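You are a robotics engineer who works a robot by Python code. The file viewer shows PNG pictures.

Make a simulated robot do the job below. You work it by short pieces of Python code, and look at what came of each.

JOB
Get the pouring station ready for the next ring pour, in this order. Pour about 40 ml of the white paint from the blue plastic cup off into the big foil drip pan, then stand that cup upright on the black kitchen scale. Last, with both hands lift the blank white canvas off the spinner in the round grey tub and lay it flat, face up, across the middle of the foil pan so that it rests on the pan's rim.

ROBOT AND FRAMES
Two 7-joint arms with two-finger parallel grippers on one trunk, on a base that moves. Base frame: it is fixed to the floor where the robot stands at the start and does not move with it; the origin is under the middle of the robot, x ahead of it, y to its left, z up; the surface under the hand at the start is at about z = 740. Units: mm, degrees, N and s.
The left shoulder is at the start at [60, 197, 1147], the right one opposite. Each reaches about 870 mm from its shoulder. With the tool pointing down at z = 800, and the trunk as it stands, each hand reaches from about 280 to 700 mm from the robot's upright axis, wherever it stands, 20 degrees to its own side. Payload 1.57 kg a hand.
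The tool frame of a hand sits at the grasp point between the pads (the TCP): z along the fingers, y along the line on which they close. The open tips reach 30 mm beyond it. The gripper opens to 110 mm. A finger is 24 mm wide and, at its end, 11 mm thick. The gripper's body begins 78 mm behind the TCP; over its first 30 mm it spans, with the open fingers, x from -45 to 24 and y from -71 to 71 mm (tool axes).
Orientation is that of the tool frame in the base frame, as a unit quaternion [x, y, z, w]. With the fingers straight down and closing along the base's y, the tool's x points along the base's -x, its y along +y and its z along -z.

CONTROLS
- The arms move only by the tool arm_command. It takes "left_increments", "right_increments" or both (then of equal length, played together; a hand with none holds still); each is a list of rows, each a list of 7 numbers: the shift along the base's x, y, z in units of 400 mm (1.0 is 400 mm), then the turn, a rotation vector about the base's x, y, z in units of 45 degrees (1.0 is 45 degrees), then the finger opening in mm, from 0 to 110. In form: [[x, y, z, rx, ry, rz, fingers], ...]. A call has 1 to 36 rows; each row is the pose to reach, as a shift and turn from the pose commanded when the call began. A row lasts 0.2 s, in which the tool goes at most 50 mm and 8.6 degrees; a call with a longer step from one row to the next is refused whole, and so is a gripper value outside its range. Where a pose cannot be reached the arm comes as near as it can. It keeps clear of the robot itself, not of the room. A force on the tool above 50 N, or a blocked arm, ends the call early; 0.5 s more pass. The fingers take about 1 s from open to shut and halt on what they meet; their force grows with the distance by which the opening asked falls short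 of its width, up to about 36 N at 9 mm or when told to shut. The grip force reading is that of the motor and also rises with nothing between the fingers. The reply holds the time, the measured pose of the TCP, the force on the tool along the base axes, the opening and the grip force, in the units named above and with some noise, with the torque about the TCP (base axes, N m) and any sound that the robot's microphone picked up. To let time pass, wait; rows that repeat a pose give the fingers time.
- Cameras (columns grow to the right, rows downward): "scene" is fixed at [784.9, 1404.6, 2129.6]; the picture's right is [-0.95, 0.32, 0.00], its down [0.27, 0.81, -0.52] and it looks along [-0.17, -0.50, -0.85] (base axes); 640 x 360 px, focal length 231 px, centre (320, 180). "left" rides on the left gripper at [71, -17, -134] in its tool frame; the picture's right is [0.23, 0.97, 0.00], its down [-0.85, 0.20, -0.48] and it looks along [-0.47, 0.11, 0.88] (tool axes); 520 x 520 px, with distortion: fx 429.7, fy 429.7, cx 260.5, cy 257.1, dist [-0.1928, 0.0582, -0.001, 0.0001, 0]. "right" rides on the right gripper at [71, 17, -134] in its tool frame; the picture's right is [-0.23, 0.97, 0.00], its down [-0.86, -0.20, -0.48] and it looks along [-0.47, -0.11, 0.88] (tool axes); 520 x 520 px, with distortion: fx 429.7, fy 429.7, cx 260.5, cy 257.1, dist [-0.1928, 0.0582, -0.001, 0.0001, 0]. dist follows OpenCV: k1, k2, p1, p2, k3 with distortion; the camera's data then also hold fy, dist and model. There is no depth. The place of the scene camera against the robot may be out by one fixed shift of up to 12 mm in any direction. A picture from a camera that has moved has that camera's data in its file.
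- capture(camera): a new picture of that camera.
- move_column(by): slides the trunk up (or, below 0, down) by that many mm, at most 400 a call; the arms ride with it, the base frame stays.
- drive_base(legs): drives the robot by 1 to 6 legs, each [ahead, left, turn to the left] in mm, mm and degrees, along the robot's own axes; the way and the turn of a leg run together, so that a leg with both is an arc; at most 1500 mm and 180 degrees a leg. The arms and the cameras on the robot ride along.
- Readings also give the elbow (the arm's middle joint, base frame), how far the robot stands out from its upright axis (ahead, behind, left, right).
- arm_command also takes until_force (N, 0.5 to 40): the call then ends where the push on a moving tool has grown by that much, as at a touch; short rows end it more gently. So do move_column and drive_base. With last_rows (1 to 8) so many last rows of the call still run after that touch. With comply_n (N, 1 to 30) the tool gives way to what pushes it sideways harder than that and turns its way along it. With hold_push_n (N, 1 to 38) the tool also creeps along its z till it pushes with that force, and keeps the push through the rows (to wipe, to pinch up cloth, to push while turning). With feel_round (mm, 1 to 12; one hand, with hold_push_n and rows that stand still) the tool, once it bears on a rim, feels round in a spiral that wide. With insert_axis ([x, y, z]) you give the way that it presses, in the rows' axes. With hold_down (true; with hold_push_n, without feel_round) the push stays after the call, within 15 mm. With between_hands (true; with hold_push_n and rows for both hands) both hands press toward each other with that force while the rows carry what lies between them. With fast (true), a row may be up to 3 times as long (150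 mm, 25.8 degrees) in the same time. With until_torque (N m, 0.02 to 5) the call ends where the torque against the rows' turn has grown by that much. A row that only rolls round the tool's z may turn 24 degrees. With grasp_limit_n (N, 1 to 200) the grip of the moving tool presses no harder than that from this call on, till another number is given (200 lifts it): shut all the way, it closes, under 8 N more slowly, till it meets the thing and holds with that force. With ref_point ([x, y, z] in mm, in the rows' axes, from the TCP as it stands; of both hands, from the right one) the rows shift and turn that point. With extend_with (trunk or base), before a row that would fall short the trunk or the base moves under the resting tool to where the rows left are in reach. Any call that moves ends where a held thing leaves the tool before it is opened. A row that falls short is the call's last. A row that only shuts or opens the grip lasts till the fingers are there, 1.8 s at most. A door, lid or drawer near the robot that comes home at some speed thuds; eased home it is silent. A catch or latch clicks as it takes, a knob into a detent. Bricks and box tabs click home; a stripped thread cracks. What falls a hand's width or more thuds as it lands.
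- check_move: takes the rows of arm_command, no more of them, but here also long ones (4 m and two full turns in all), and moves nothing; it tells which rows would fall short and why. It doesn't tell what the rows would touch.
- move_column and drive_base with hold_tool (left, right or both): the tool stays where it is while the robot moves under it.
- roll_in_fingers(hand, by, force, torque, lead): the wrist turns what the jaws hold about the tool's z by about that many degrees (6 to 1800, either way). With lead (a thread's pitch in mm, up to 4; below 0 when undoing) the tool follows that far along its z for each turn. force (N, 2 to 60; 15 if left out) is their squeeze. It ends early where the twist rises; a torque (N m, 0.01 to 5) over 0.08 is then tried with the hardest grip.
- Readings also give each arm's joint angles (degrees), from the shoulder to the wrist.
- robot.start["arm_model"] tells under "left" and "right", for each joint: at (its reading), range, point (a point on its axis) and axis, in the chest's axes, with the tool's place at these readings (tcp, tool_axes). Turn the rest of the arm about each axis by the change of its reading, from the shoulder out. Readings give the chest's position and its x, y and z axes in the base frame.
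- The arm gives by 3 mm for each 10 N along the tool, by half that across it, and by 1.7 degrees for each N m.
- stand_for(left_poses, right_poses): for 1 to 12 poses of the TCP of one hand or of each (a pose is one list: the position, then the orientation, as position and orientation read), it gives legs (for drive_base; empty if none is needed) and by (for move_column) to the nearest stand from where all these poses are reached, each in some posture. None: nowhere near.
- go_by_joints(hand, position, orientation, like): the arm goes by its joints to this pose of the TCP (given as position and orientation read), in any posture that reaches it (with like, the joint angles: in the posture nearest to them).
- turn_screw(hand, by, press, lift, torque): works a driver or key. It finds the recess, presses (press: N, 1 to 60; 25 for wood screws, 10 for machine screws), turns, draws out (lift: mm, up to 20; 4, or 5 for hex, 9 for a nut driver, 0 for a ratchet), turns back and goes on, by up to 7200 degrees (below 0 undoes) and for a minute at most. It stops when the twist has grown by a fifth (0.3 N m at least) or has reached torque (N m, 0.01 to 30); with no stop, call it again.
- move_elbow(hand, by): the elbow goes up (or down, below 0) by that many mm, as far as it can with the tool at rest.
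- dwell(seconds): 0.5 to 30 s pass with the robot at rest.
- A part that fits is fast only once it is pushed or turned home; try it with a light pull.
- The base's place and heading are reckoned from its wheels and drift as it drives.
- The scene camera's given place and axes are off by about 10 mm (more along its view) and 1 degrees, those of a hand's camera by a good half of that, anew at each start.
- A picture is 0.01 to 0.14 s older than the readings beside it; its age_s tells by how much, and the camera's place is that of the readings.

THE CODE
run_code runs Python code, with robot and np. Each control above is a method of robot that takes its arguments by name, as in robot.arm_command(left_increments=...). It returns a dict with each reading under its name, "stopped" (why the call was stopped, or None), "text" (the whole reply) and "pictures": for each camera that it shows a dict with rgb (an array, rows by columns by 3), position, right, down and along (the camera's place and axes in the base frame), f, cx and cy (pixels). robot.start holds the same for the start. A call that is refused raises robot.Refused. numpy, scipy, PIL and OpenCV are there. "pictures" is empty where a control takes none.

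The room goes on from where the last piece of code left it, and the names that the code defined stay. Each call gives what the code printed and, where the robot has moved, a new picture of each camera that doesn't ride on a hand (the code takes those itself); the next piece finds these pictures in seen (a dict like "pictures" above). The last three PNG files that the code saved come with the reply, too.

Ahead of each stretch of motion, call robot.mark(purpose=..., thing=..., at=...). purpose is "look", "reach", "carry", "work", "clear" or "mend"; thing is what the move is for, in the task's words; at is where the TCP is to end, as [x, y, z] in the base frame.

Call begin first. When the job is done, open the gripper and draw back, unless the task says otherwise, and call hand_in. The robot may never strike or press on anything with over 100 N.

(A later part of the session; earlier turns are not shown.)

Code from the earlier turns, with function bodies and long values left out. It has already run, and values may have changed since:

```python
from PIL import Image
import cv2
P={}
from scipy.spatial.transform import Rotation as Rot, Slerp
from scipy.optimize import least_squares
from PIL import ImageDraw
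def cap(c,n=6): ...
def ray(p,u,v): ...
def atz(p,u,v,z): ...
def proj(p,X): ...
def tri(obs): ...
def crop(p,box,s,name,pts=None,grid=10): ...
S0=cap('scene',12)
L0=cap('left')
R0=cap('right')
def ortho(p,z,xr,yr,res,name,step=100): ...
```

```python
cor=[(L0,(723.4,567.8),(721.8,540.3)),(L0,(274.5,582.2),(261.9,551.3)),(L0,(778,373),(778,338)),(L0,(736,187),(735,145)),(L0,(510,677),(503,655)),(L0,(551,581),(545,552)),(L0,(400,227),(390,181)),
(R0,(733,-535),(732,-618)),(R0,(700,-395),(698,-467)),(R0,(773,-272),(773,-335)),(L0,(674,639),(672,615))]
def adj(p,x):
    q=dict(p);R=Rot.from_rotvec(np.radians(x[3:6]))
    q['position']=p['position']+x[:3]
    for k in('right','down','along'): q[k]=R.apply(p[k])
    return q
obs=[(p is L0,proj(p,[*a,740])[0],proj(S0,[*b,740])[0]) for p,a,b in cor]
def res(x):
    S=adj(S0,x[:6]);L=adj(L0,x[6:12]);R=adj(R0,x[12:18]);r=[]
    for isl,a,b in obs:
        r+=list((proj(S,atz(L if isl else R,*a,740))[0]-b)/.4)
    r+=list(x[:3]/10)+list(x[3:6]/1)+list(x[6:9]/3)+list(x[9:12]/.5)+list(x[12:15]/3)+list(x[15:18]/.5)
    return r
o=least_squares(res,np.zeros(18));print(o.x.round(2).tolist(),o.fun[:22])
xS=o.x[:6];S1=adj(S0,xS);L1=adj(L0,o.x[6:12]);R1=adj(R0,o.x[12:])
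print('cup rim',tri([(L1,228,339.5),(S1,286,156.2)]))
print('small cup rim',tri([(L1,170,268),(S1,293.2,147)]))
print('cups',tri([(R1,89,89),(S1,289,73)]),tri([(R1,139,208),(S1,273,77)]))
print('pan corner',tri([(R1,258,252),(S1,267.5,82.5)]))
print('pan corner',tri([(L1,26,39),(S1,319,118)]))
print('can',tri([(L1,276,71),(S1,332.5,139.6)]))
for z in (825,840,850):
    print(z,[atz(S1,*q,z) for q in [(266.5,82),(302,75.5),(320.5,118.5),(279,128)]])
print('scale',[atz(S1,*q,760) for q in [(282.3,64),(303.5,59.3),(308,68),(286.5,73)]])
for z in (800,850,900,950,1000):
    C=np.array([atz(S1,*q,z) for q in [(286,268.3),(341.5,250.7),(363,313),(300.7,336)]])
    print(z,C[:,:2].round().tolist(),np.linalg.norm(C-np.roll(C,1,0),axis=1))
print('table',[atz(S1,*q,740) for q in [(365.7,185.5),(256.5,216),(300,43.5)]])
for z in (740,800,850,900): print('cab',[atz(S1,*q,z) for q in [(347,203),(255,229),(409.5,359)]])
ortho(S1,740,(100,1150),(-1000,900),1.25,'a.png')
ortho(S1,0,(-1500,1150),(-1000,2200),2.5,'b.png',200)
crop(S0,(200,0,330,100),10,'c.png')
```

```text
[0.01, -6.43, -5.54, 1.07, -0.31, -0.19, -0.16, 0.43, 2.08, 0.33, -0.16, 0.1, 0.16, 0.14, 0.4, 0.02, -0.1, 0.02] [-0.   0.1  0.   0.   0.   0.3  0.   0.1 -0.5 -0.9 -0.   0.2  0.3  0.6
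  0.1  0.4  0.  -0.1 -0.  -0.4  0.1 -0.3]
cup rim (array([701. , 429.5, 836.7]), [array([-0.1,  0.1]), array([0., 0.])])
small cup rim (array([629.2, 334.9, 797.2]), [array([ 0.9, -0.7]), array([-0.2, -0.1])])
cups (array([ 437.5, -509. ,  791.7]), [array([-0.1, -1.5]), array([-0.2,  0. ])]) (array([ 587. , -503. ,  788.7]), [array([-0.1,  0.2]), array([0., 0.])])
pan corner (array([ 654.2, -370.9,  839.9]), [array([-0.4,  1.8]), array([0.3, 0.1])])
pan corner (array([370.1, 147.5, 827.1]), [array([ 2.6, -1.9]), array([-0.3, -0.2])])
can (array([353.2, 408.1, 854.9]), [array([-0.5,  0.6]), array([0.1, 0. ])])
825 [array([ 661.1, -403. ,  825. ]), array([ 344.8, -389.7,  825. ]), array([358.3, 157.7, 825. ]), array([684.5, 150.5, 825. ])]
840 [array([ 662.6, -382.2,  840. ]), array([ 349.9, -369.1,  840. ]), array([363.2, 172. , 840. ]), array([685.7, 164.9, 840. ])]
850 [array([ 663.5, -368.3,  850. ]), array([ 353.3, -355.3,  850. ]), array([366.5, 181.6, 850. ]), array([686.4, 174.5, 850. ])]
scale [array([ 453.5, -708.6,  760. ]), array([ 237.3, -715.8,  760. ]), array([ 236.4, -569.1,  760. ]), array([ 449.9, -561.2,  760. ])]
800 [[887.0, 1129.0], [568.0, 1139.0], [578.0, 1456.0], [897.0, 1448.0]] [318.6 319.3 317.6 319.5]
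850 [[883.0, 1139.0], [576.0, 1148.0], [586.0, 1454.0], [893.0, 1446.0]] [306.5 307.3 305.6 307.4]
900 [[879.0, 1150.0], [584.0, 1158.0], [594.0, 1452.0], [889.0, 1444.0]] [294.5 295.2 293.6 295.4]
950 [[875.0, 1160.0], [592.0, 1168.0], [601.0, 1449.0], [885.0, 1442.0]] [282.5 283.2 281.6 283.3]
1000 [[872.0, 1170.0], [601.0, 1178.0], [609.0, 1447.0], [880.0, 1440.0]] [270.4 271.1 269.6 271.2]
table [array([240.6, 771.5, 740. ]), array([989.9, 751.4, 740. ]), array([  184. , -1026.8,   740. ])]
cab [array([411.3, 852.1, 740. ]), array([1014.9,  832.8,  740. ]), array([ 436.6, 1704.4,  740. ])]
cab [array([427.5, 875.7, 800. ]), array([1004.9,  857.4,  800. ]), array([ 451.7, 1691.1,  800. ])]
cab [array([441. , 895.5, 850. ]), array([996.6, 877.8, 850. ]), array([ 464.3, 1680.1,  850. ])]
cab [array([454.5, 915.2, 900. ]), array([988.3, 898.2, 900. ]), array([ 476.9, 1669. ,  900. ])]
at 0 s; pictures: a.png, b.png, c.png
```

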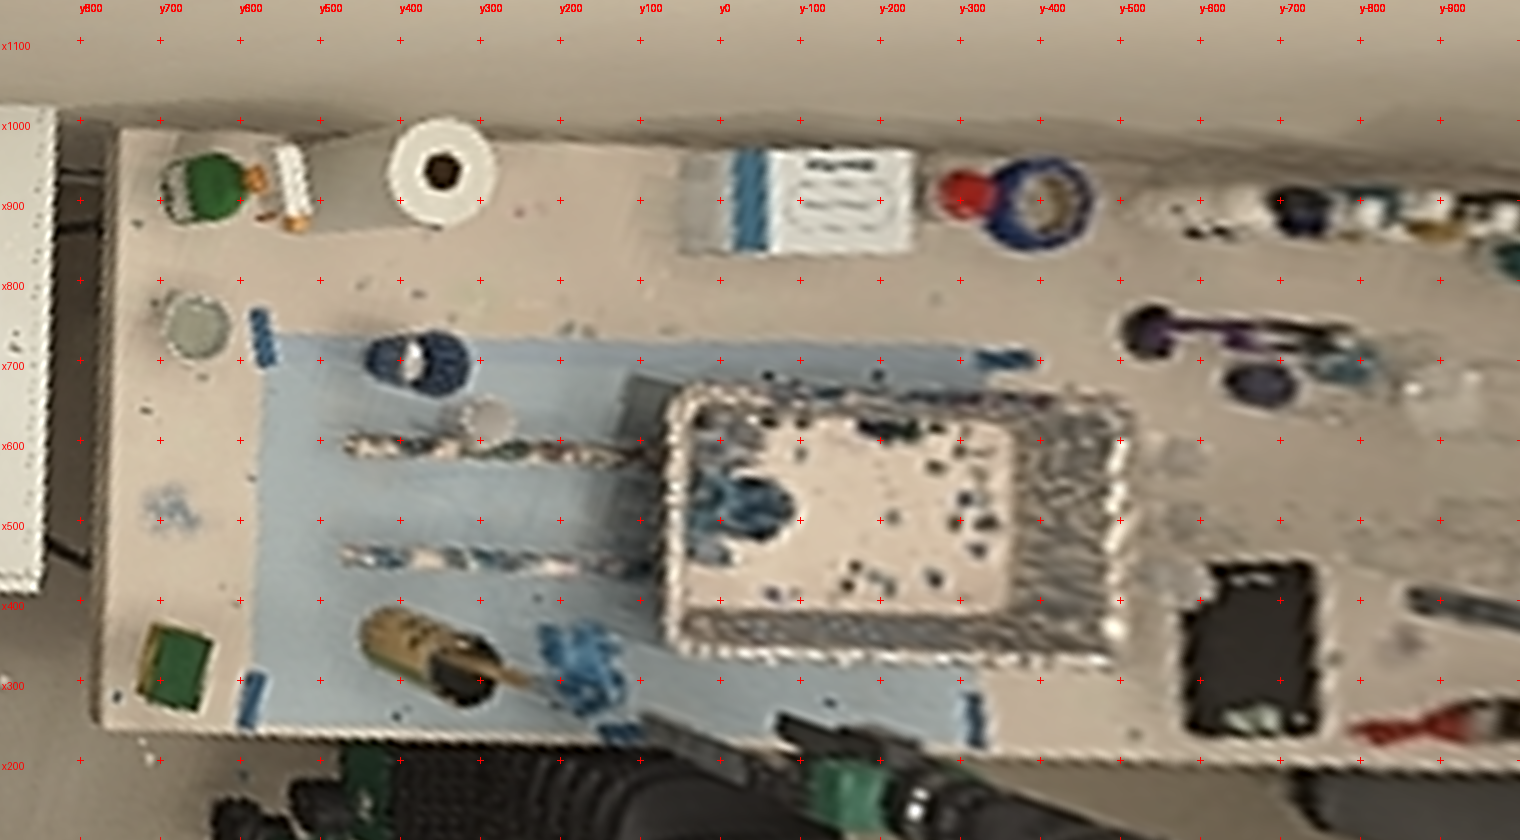

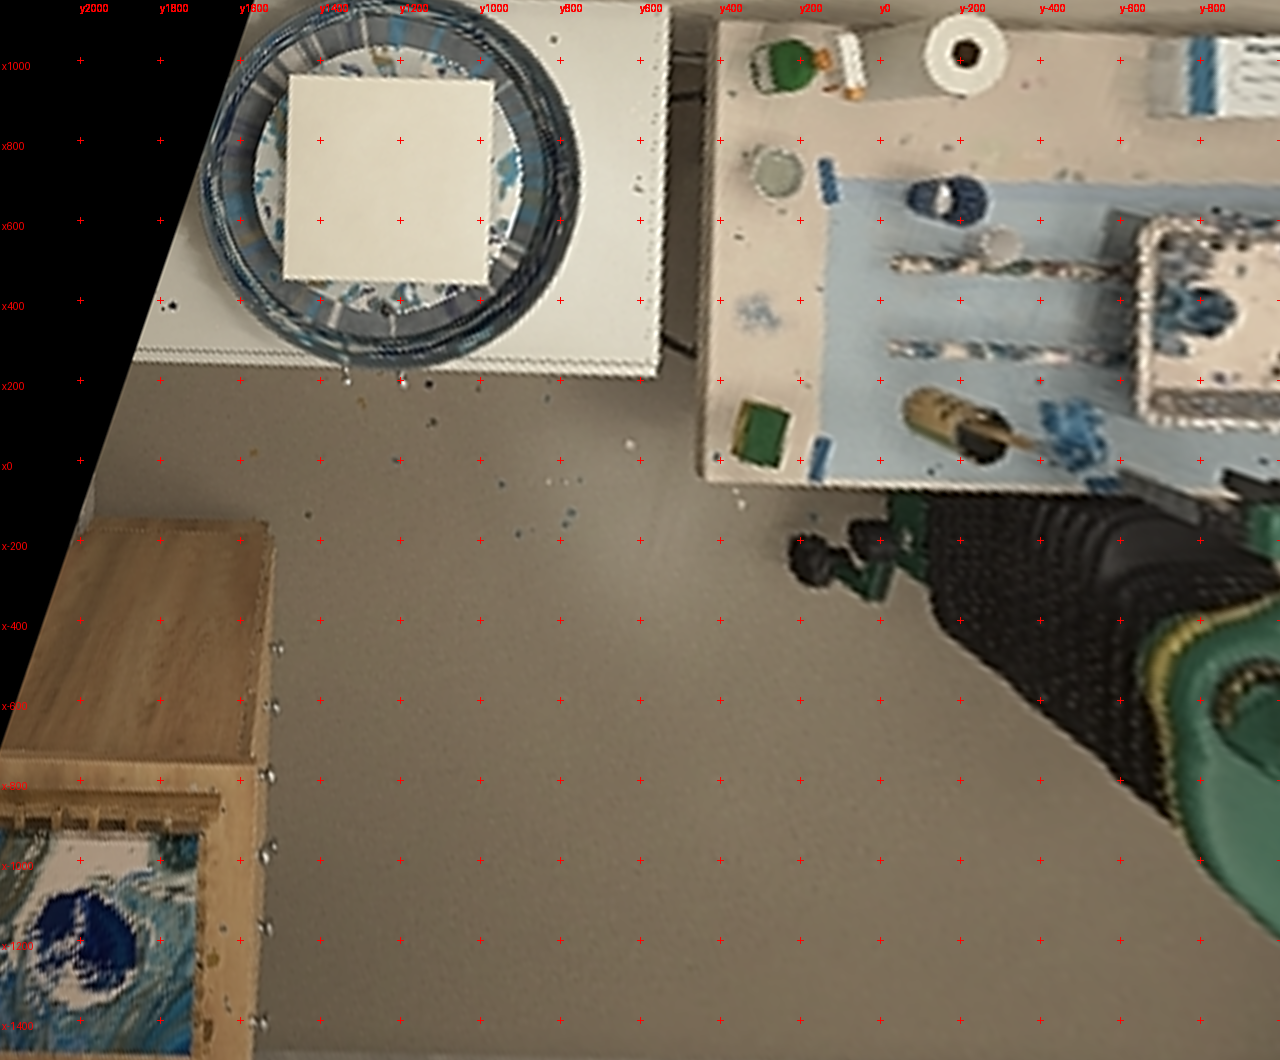

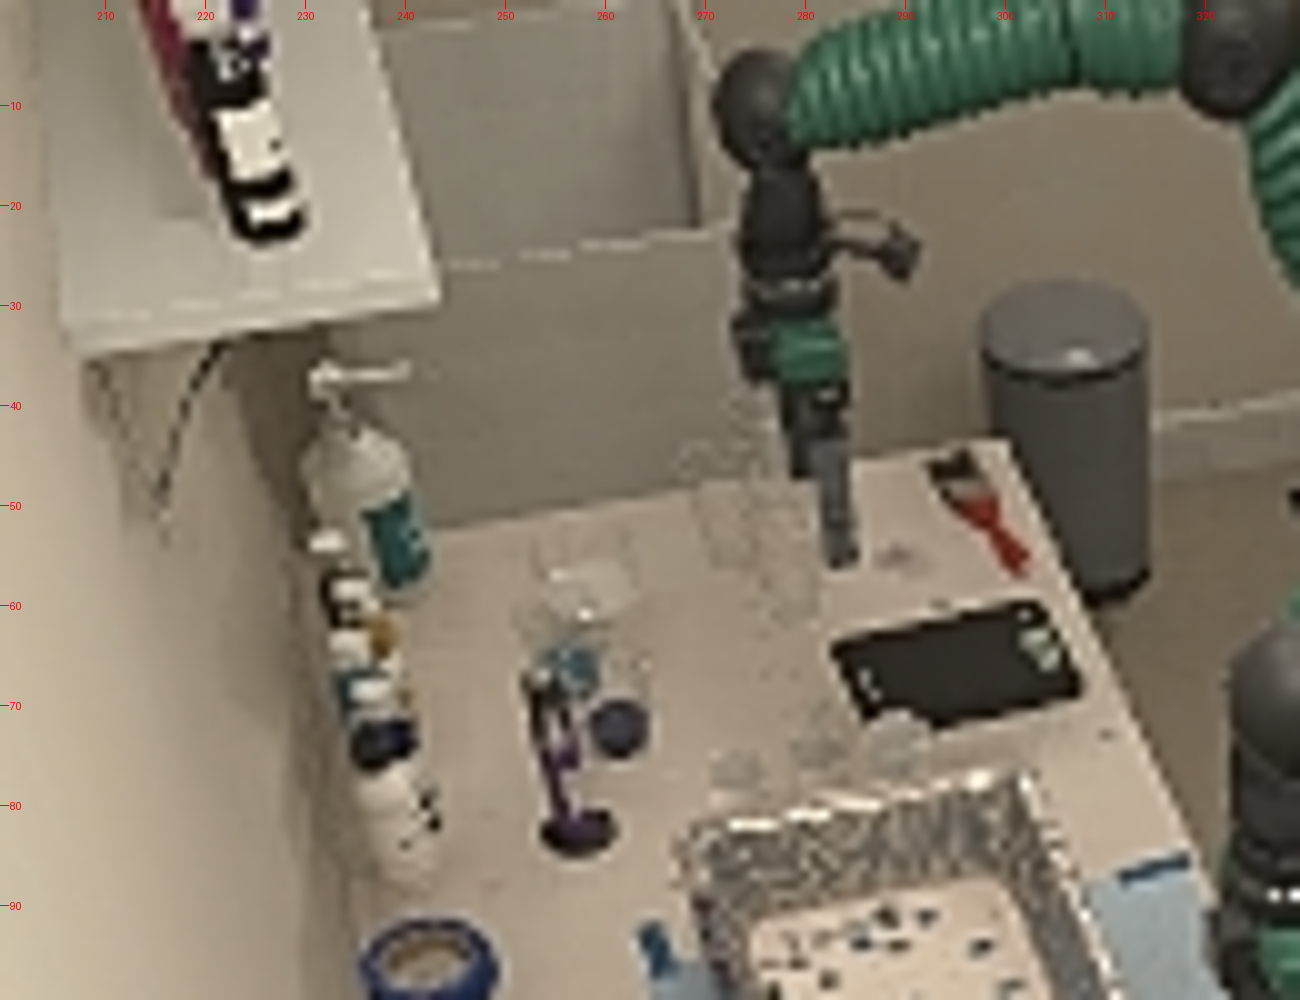

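```python
from scipy.interpolate import CubicSpline, PchipInterpolator
AM=robot.start['arm_model']
def fk(h,q):
    m=AM[h];R=Rot.identity();t=np.zeros(3);pts=[]
    for a,p,q0,qi in zip(m['axis'],m['point'],m['at'],q):
        p=np.array(p);pts.append(R.apply(p)+t)
        r=Rot.from_rotvec(np.array(a)*np.radians(qi-q0))
        t=t+R.apply(p-r.apply(p));R=R*r
    return R.apply(m['tcp'])+t,R*Rot.from_matrix(np.array(m['tool_axes']).T),np.array(pts)
def ik(h,p,R,chest,q0,yaw=0):
    lo,hi=np.array(AM[h]['range']).T
    Y=Rot.from_euler('z',-yaw,degrees=True);p=Y.apply(np.array(p)-chest);R=Y*R
    def f(q):
        a,b,_=fk(h,q);return np.r_[a-p,(b*R.inv()).as_rotvec()*300,(q-q0)*.01]
    o=least_squares(f,np.clip(q0,lo+1,hi-1),bounds=(lo,hi));return o.x,np.linalg.norm(o.fun[:6]),Y.inv().apply(fk(h,o.x)[2])+chest
def ori(az,pitch):
    a,p=np.radians([az,pitch])
    z=np.array([np.cos(a)*np.cos(p),np.sin(a)*np.cos(p),-np.sin(p)]);x=np.array([np.cos(a)*np.sin(p),np.sin(a)*np.sin(p),np.cos(p)])
    return Rot.from_matrix(np.c_[x,np.cross(z,x),z])
def ease(n):
    t=np.arange(1,n+1)/n;return (1-np.cos(np.pi*t))/2
def bez(P,s):
    P=[np.array(p,float) for p in P]
    while len(P)>1:P=[a+(b-a)*s for a,b in zip(P,P[1:])]
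    return P[0]
CMD={h:(np.array(robot.start[h+'_position']),Rot.from_quat(robot.start[h+'_orientation'])) for h in('left','right')}
def rows(h,poses):
    p0,R0_=CMD[h]
    return [[*((np.array(p)-p0)/400).tolist(),*(np.degrees((R*R0_.inv()).as_rotvec())/45).tolist(),float(g)] for p,R,g in poses]
def go(left=None,right=None,show=True,**kw):
    global last
    a={}
    if left:a['left_increments']=rows('left',left)
    if right:a['right_increments']=rows('right',right)
    last=robot.arm_command(**a,**kw)
    for h,ps in(('left',left),('right',right)):
        if ps: CMD[h]=(np.array(ps[-1][0],float),ps[-1][1]) if not last['stopped'] else (np.array(last[h+'_position']),Rot.from_quat(last[h+'_orientation']))
    if show:print(last['text'])
    return last
print(robot.start['left_orientation'],robot.start['left_position'])
G=np.array([701,429.5,792]);RG=ori(-20,40);PRE=G-RG.apply([0,0,125])
p0=CMD['left'][0]
path=[(bez([p0,p0+[80,30,-40],PRE-RG.apply([0,0,90]),PRE],s),ori(180+160*s,90-50*s**2),110) for s in ease(31)]
print(robot.check_move(left_increments=rows('left',path+[(G,RG,110)]))['text'])
ch=np.array(robot.start['chest position']);q=np.array(robot.start['left_joint angles'])
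for p,R,g in path[::3]+[(G,RG,0)]:
    q,e,pts=ik('left',p,R,ch,q);print(p,q,round(e,1),pts[3],pts[5])
for p,R,c in [(G+[0,0,150],RG,ch),([520,-100,900],ori(-70,40),ch),([520,-120,850],ori(-70,107),ch),([520,-120,900],ori(-70,40),ch),([365,-640,812],ori(-70,40),ch+[-15,-500,0])]:
    q,e,pts=ik('left',p,R,c,q);print(p,q,round(e,1),pts[3],pts[5])
def circ(c,r,n=60,R=None):
    t=np.linspace(0,2*np.pi,n,endpoint=False);X=np.c_[r*np.cos(t),r*np.sin(t),0*t]
    return (X if R is None else R.apply(X))+c
crop(L1,(180,270,280,370),10,'c.png',np.r_[proj(L1,circ([701,429.5,837],39)),proj(L1,circ([701,429.5,741],26)),proj(L1,circ([701,429.5,782],30))])
print(robot.capture(camera='left').keys())
```

```text
[0.0, 1.0, 0.0, 0.0] [393.5, 399.5, 1155.9]
every row is in reach
[ 394.1  399.7 1155.6] [ 32.8   9.    1.8  96.9  -0.3  74.2 -30.6] 0.0 [ 130.8  241.3 1448.6] [ 394.1  399.8 1398.6]
[ 403.2  403.3 1150.3] [ 32.1  11.    1.3  95.3  -0.3  73.9 -24.3] 0.0 [ 139.9  246.1 1445.6] [ 403.5  403.3 1393.3]
[ 422.1  411.3 1135.5] [ 30.3  15.7  -0.2  91.7  -0.1  73.4 -11.2] 0.0 [ 161.7  256.7 1436.9] [ 425.   412.4 1378.5]
[ 448.8  423.7 1107. ] [28.1 23.8 -3.2 85.3  1.6 73.7  6.2] 0.0 [ 198.3  273.  1417.3] [ 458.1  430.9 1349.7]
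[ 480.3  438.7 1064. ] [27.6 35.5 -6.3 75.2  7.  75.9 24.9] 0.0 [ 243.5  297.1 1380. ] [ 495.2  464.4 1305.1]
[ 513.5  453.2 1011.9] [30.4 48.5 -7.5 63.2 16.1 78.5 43.6] 0.0 [ 278.5  330.2 1327.2] [ 519.5  510.8 1247.9]
[545.1 463.5 960.3] [35.  58.3 -6.3 56.5 27.4 75.8 59.8] 0.0 [ 289.7  362.2 1280.8] [ 516.4  552.8 1184.5]
[572.4 467.7 918.4] [39.2 61.9 -3.3 61.4 39.8 64.4 68. ] 0.0 [ 284.1  382.2 1262.9] [ 490.3  569.2 1123.4]
[593.4 466.7 890.8] [43.5 62.1  2.5 71.8 53.6 49.7 65.7] 0.0 [ 272.5  396.2 1261.5] [ 460.6  557.5 1072.9]
[606.5 463.7 876.5] [48.  62.7  9.7 79.7 66.6 38.6 56.9] 0.0 [ 260.1  409.9 1259.1] [ 441.8  535.9 1040. ]
[611.  462.3 872.3] [50.2 63.3 13.4 82.4 72.6 34.5 51.4] 0.0 [ 254.   416.8 1256.4] [ 436.1  525.9 1028.5]
[701.  429.5 792. ] [37.  83.9  9.6 52.9 69.3 33.7 64.7] 0.0 [ 313.6  380.3 1145.9] [526.1 493.2 948.2]
[701.  429.5 942. ] [35.7 61.5  5.8 67.8 65.7 37.2 75.5] 0.0 [ 297.6  363.1 1265.1] [ 526.1  493.2 1098.2]
[520, -100, 900] [  1.6  51.9  23.  107.4  99.1  24.8  24.8] 0.0 [ 324.9  190.6 1313.8] [ 456.3   74.9 1056.2]
[520, -120, 850] [-46.8  87.  -42.8  24.7  33.8  88.2 141.3] 0.0 [ 291.3  -13.7 1137.7] [ 544.3 -186.7 1082.4]
[520, -120, 900] [-62.4  70.3 -56.2 105.9 127.2  76.   53.9] 0.0 [ 225.   -54.5 1233.7] [ 456.3   54.9 1056.2]
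[365, -640, 812] [-76.8  75.7 -43.  124.4 150.1  77.7  38.5] 0.0 [ 138.9 -597.  1198.8] [ 301.3 -465.1  968.2]
dict_keys(['stopped', 'text', 'taken', 'pictures'])
at 0 s; pictures: scene, c.png
```

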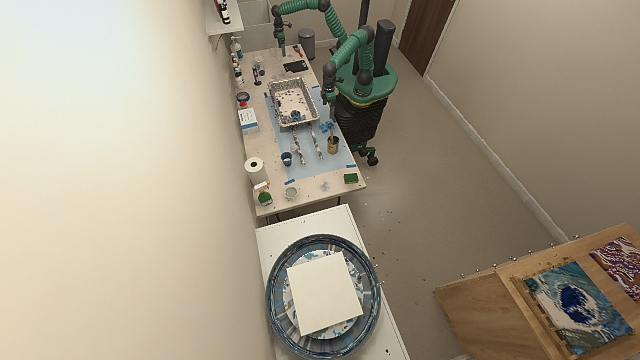

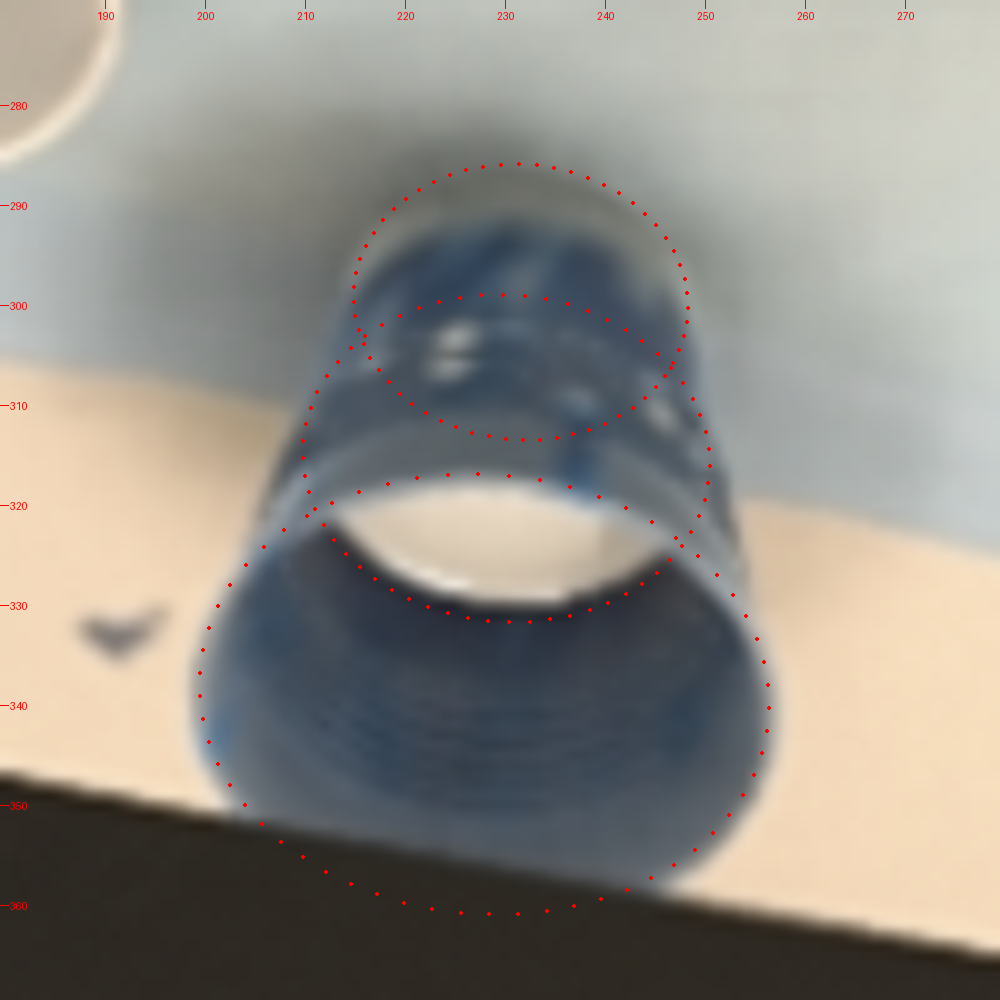

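```python
robot.mark(purpose='reach',thing='blue plastic cup',at=G.tolist())
go(left=path)
L2=cap('left');rd2=last
crop(L2,(0,0,520,520),2,'c.png',np.r_[proj(L2,circ([701,429.5,837],39)),proj(L2,circ([701,429.5,741],26)),proj(L2,circ([701,429.5,779],30))],grid=50)
print({k:v for k,v in L2.items() if k!='rgb'})
```

```text
time_s: 7.4
left_position: [609.5, 462.0, 872.7]
left_orientation: [0.893, -0.156, 0.416, 0.074]
left_force: [-0.3, -0.3, 0.3]
left_wrist_torque: [0.02, -0.02, 0.03]
left_opening: 110.1
left_finger_force: 0.1
left_joint angles: [51.0, 62.2, 14.2, 83.9, 72.8, 34.1, 50.7]
left_elbow: [250.2, 415.8, 1259.9]
right_position: [502.6, -333.6, 1134.4]
right_orientation: [0.0, 1.0, 0.0, -0.001]
right_force: [0.0, -0.7, 0.3]
right_wrist_torque: [0.03, 0.05, -0.01]
right_opening: 110.0
right_finger_force: 0.0
right_joint angles: [16.8, 22.5, -0.7, 81.6, 0.3, 75.8, -17.5]
right_elbow: [204.3, -241.9, 1419.4]
left joints allow a turn about the tool's z of: [310.0, -120.0]
trunk travel left (down, up): [-642.0, 348.0]
robot x, y, heading: [2.2, 2.8, -0.2]
stands out: [660.0, 289.0, 582.0, 404.0]
chest position: [2.1, 0.9, 1145.0]
chest axes: [[1.0, 0.0, -0.0023], [0.0, 1.0, -0.0009], [0.0023, 0.0009, 1.0]]
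{'position': array([ 562. ,  497.5, 1015.1]), 'right': array([-0.2, -1. ,  0.2]), 'down': array([-0.9,  0.1, -0.3]), 'along': array([ 0.3, -0.2, -0.9]), 'f': 429.7, 'cx': 260.5, 'cy': 257.1, 'fy': 429.7, 'dist': array([-0.2,  0.1, -0. ,  0. ,  0. ]), 'model': 'radial', 'age_s': 0.12}
at 7 s; pictures: scene, c.png
```

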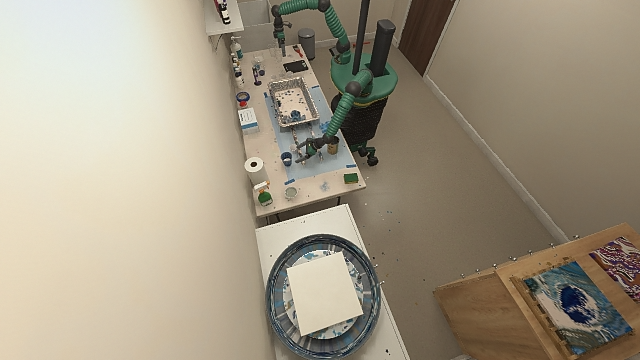

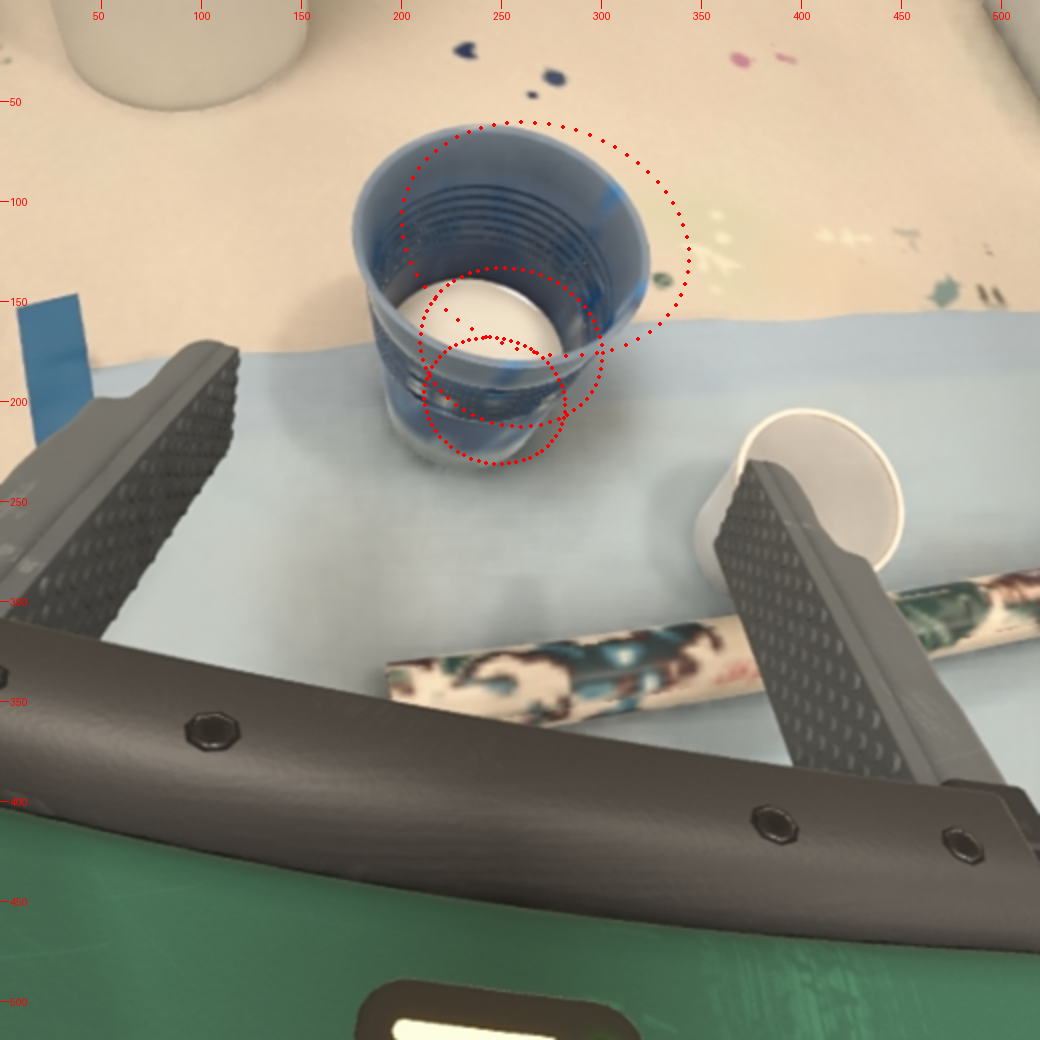

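```python
crop(L2,(0,0,520,300),3,'a.png',grid=20)
crop(L0,(60,160,400,370),4,'b.png',grid=20)
crop(R0,(60,140,440,370),4,'c.png',grid=20)
```

```text
at 7 s; pictures: a.png, b.png, c.png
```

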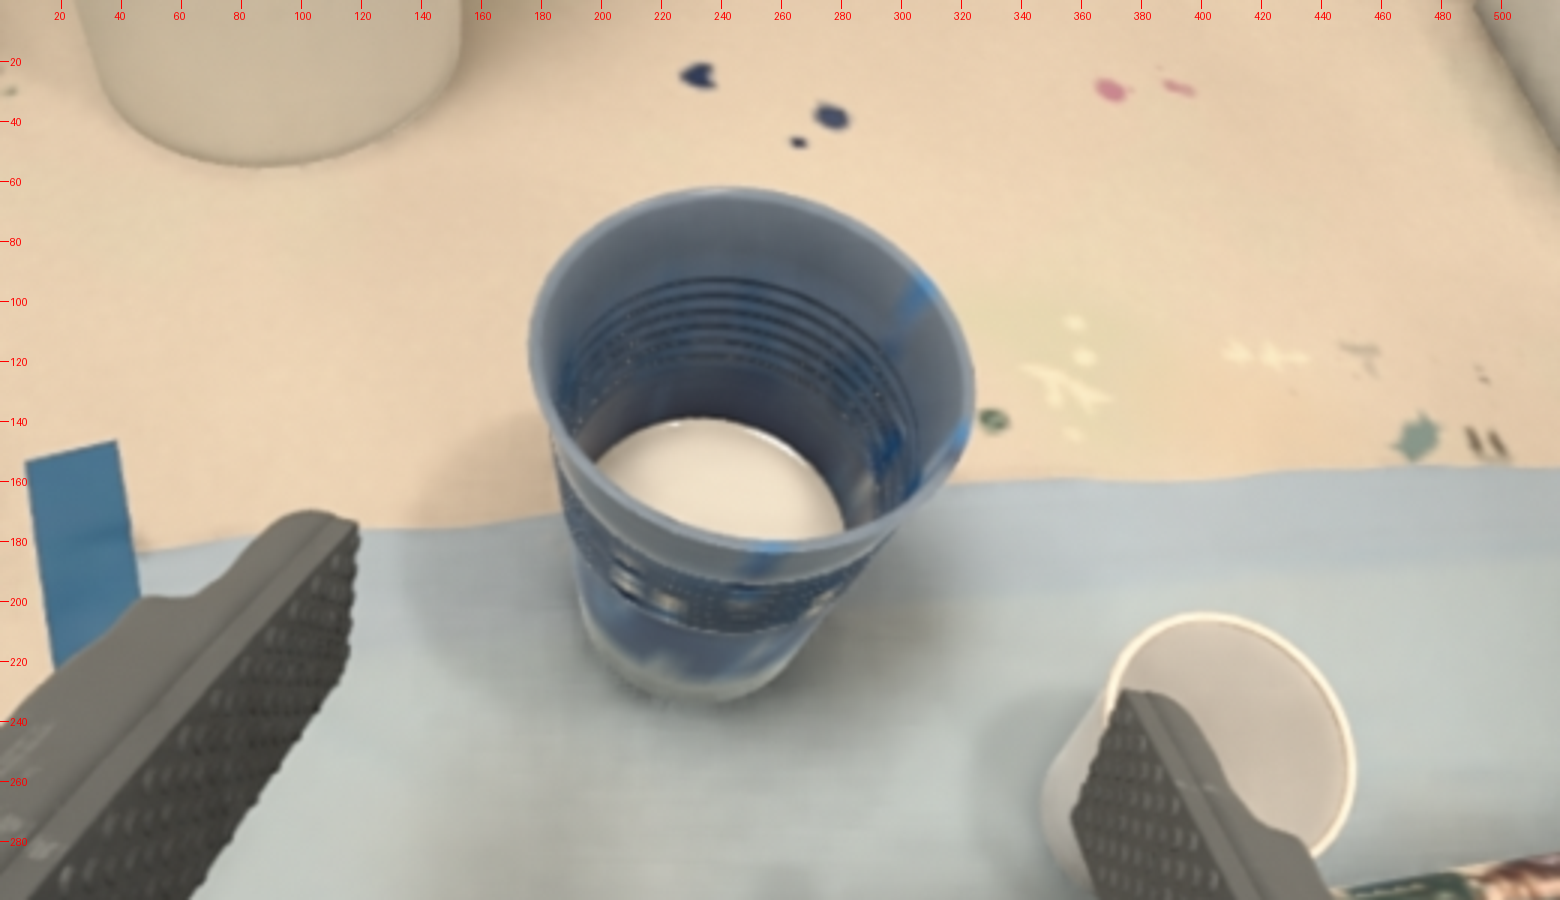

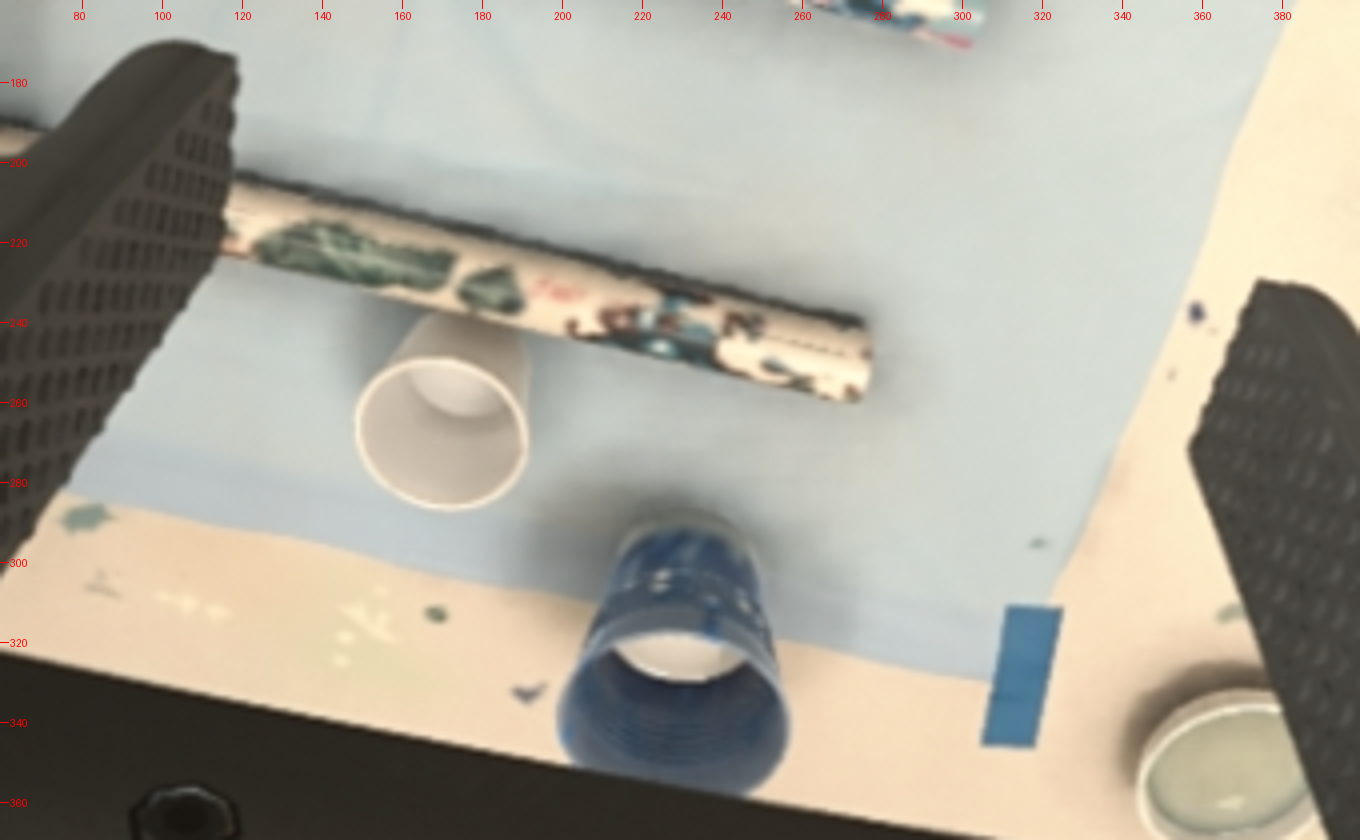

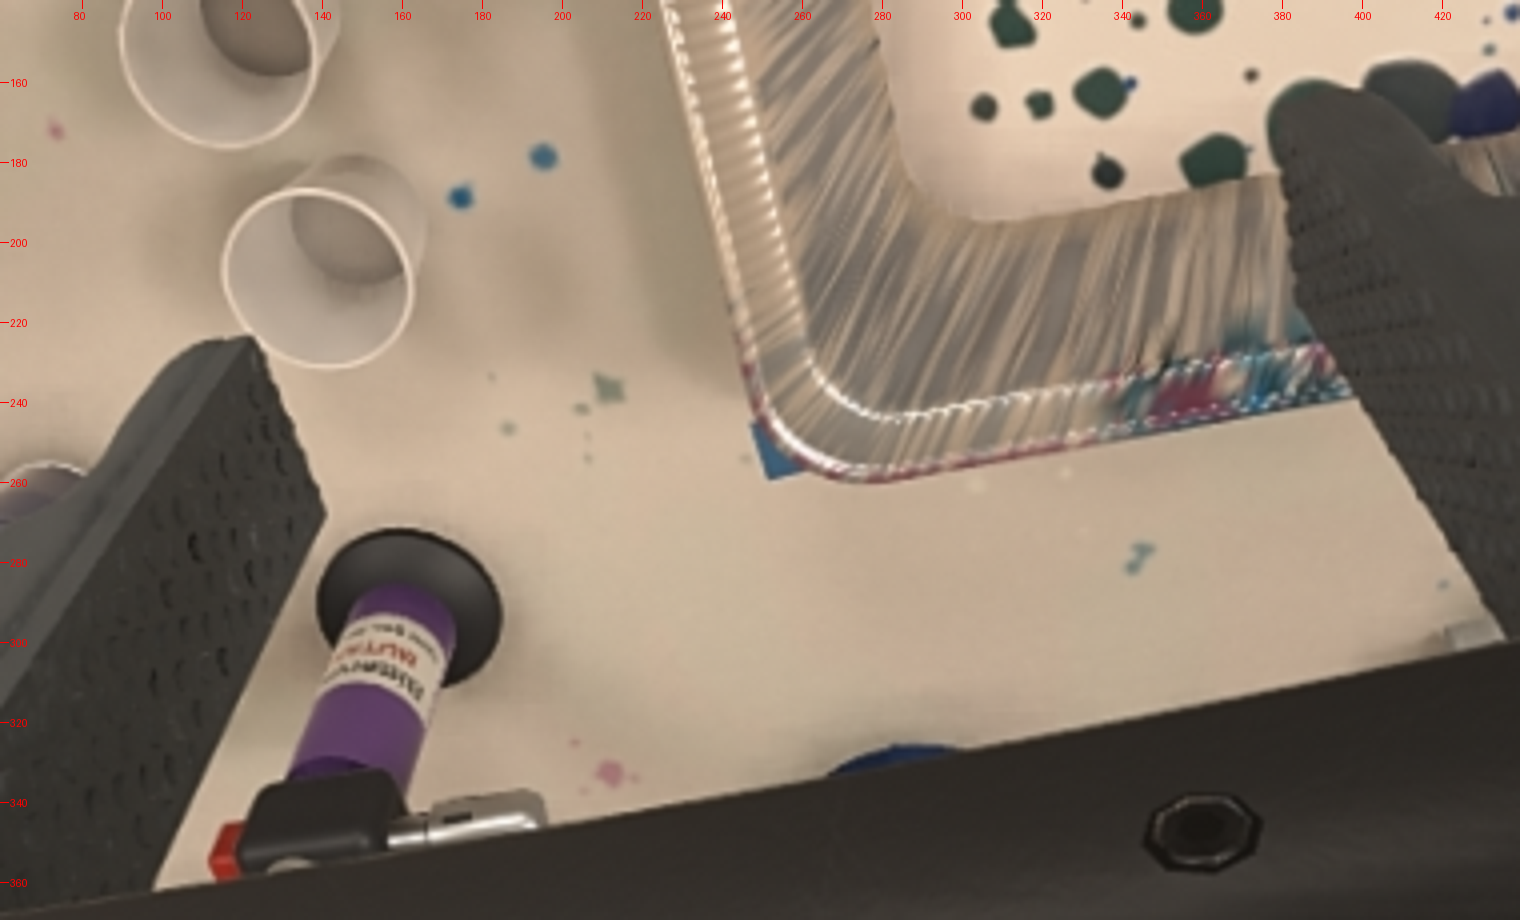

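```python
def madj(p,x):
    B=np.c_[p['right'],p['down'],p['along']]
    return adj(p,np.r_[B@x[:3],B@x[3:6]])
def toolcam(p,pos,quat):
    R=Rot.from_quat(quat).inv();q=dict(p);q['position']=R.apply(p['position']-pos)
    for k in('right','down','along'):q[k]=R.apply(p[k])
    return q
TL=toolcam(L0,robot.start['left_position'],robot.start['left_orientation']);TR=toolcam(R0,robot.start['right_position'],robot.start['right_orientation'])
TL2=toolcam(L2,rd2['left_position'],rd2['left_orientation'])
for T in(TL,TL2,TR):print([T[k].round(4).tolist() for k in('position','right','down','along')])
a=lambda x,y:(x/3-.5,y/3-.5); b=lambda x,y:(60+x/4-.5,160+y/4-.5); c_=lambda x,y:(60+x/4-.5,140+y/4-.5)
m02=[(b(436,613),a(993,421)),(b(86,517),a(1417,438)),(b(982,745),a(117,440)),(b(1035,747),a(25,461)),(b(345,638),a(1085,357)),(b(340,660),a(1074,322))]
fl=[(a(359,523),(1,-1)),(a(349,660),(-1,-1)),(a(1122,689),(1,1)),(a(1071,818),(-1,1))]
fr=[(c_(252,336),(1,-1)),(c_(327,514),(-1,-1)),(c_(1291,298),(-1,1))]
rim2=[a(*q) for q in[(528,345),(548,272),(620,208),(725,186),(850,218),(940,295),(976,395),(950,480),(880,535),(780,552),(660,524),(560,435)]]
c7=lambda x,y:(140+x/7-.5,230+y/7-.5)
rim0=[c7(*q) for q in[(414,765),(440,690),(625,606),(790,695),(824,785),(790,872),(432,835)]]
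base2=[a(*q) for q in[(590,650),(640,690),(700,703),(760,690)]]
paint2=[a(*q) for q in[(595,463),(640,430),(700,417),(770,434),(820,477),(845,528)]]
paint0=[c7(*q) for q in[(512,643),(560,685),(640,704),(700,695),(745,668)]]
def rr(p,pts,c,z,r):return [np.linalg.norm(atz(p,*q,z)[:2]-c)-r for q in pts]
def res(x):
    xs,xl,xr=x[:6],x[6:12],x[12:18];w,zt=x[18:20];c=x[20:22];zr,r1,r0=x[22:25]
    S=adj(S0,xs);A=madj(L0,xl);B=madj(L2,xl);R=madj(R0,xr);r=[]
    for isl,u,v in obs:r+=list((proj(S,atz(A if isl else R,*u,zt))[0]-v)/.4)
    for u,v in m02:r+=list((atz(A,*u,zt)-atz(B,*v,zt))[:2]/.8)
    for T,xx,ff in((TL,xl,fl),(TR,xr,fr)):
        for u,(i,j) in ff:r+=list((proj(madj(T,xx),[i*w,j*x[25],x[26]])[0]-u)/2)
    r+=list(np.array(rr(B,rim2,c,zr,r1))/.4)+list(np.array(rr(A,rim0,c,zr,r1))/1)+list(np.array(rr(B,base2,c,zt,r0))/1)
    r+=list(xs[:3]/10)+list(xs[3:]/1)+list(xl[:3]/4)+list(xl[3:]/.6)+list(xr[:3]/4)+list(xr[3:]/.6)+[(zt-740)/4,(w-11)/2,(x[25]-55)/1,(x[26]-30)/1,(r0-26)/2]
    return r
o=least_squares(res,np.r_[np.zeros(18),11,740,701,440,837,39,26,55,30]);print(o.x.round(2).tolist(),o.fun)
X=o.x;xS,xL,xR=X[:6],X[6:12],X[12:18];ZT=X[19];CC=X[20:22]
B=madj(L2,xL);A=madj(L0,xL)
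o2=least_squares(lambda x:np.r_[rr(B,paint2,CC,*x),np.array(rr(A,paint0,CC,*x))/2],[780,30]);print(o2.x,o2.fun)
crop(B,(150,40,350,250),5,'c.png',np.r_[proj(B,circ([*CC,X[22]],X[23])),proj(B,circ([*CC,ZT],X[24])),proj(B,circ([*CC,o2.x[0]],o2.x[1]))])
```

```text
[[71.5, -16.1, -134.7], [0.2278, 0.9737, 0.0005], [-0.8549, 0.2003, -0.4785], [-0.4661, 0.1086, 0.8781]]
[[72.5965, -16.8927, -135.0505], [0.2266, 0.9739, -0.0002], [-0.8555, 0.199, -0.4781], [-0.4656, 0.1085, 0.8783]]
[[69.6, 17.4, -132.5], [-0.2266, 0.974, -0.0022], [-0.8559, -0.2001, -0.4768], [-0.4648, -0.1062, 0.879]]
[-0.88, 2.09, -1.73, 1.12, -0.18, 0.04, 5.26, -1.41, -2.79, -0.33, 0.3, -0.27, 1.33, 1.62, -3.35, -0.05, 0.19, 0.22, 10.88, 737.01, 701.38, 435.0, 835.47, 40.7, 27.0, 54.66, 29.76] [ 0.   0.2  0.1  0.  -0.2  0.3 -0.3 -0.  -0.2 -0.9  0.2  0.3  0.3  0.6
  0.3  0.1  0.1 -0.2 -0.4 -0.2  0.3 -0.3 -0.  -0.5 -0.7  0.4  0.3  1.
 -0.5 -0.3  0.9  0.  -0.3 -0.6  0.6 -0.5  0.   0.3  0.1 -0.   0.3 -0.5
  0.1  0.2 -0.5 -0.6  0.5  0.5  0.1  0.6  1.   0.6 -0.7 -1.5 -0.1  1.1
  1.3 -0.  -0.4 -2.  -0.4 -0.7  1.4 -1.  -0.3  0.8  0.3  1.2 -0.5 -0.9
  0.4 -0.1  0.2 -0.2  1.1 -0.2  0.   1.3 -0.4 -0.7 -0.5  0.5 -0.5  0.3
  0.4 -0.8 -0.1  0.3  0.4 -0.7 -0.1 -0.3 -0.2  0.5]
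[773.4  30.4] [ 0.1 -0.3 -0.2 -0.2 -0.5  0.1  0.3  0.5  0.4  0.4  0.3]
at 7 s; pictures: c.png
```

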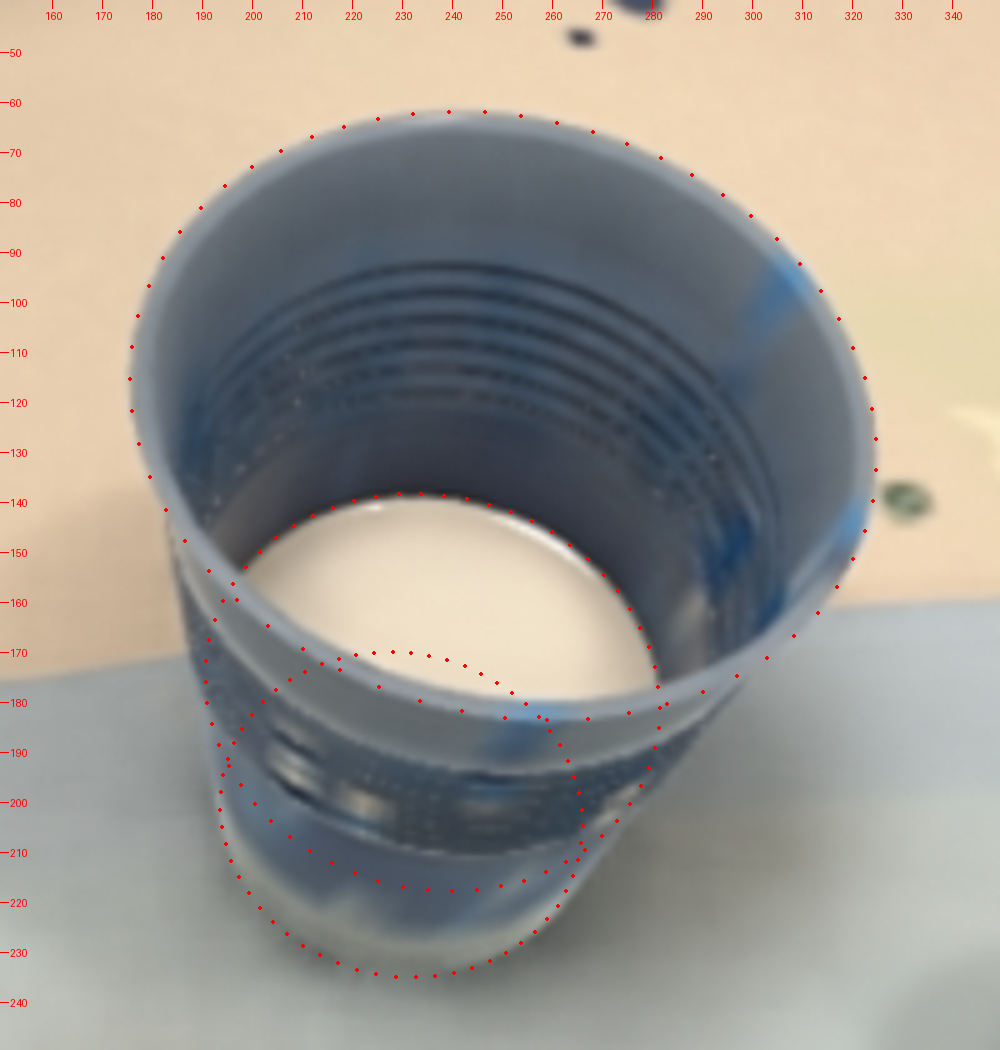

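```python
for i in range(3):
    p=robot.capture(camera='left')['pictures']['left'];print(p['position'],p['along'].tolist())
G=np.array([701.4,435,781.5])
robot.mark(purpose='reach',thing='blue plastic cup',at=G.tolist())
r=robot.dwell(seconds=1.5);print(r['text']);tare=r
p0=CMD['left'][0]
go(left=[(bez([p0,G-RG.apply([0,0,70]),G],s),RG,110-14*s) for s in ease(9)],show=False)
print(last['left_position'],last['left_force'],last['stopped'])
L3=cap('left');B=madj(L3,xL);rd3=last
crop(B,(0,0,520,520),2,'c.png',np.r_[proj(B,circ([*CC,X[22]],X[23])),proj(B,circ([*CC,o2.x[0]],o2.x[1]))],grid=50)
```

```text
[ 562.   497.5 1015.1] [0.3133, -0.231, -0.9211]
[ 562.   497.5 1015.1] [0.3133, -0.231, -0.9211]
[ 562.   497.5 1015.1] [0.3133, -0.231, -0.9211]
time_s: 8.9
left_position: [609.6, 462.2, 872.6]
left_orientation: [0.893, -0.156, 0.416, 0.074]
left_force: [-0.4, -0.1, 0.6]
left_mean force: [-0.06, -0.15, 0.0]
left_wrist_torque: [0.01, -0.01, -0.02]
left_opening: 110.1
left_finger_force: 0.2
left_joint angles: [51.0, 62.3, 14.1, 83.8, 72.7, 34.2, 50.7]
left_elbow: [250.2, 415.8, 1259.9]
right_position: [502.8, -333.5, 1134.4]
right_orientation: [0.0, 1.0, -0.001, -0.001]
right_force: [0.4, 0.0, -0.7]
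right_mean force: [0.0, -0.15, -0.1]
right_wrist_torque: [-0.02, 0.0, 0.01]
right_opening: 110.0
right_finger_force: 0.1
right_joint angles: [16.8, 22.5, -0.7, 81.6, 0.3, 75.8, -17.5]
right_elbow: [204.3, -241.9, 1419.4]
trunk travel left (down, up): [-642.0, 348.0]
robot x, y, heading: [2.2, 2.8, -0.2]
stands out: [660.0, 289.0, 582.0, 404.0]
chest position: [2.2, 1.0, 1145.0]
chest axes: [[1.0, 0.0, -0.0024], [0.0, 1.0, -0.0009], [0.0024, 0.0009, 1.0]]
[700.5, 433.2, 781.7] [0.3, 0.9, -0.3] None
at 11 s; pictures: scene, c.png
```

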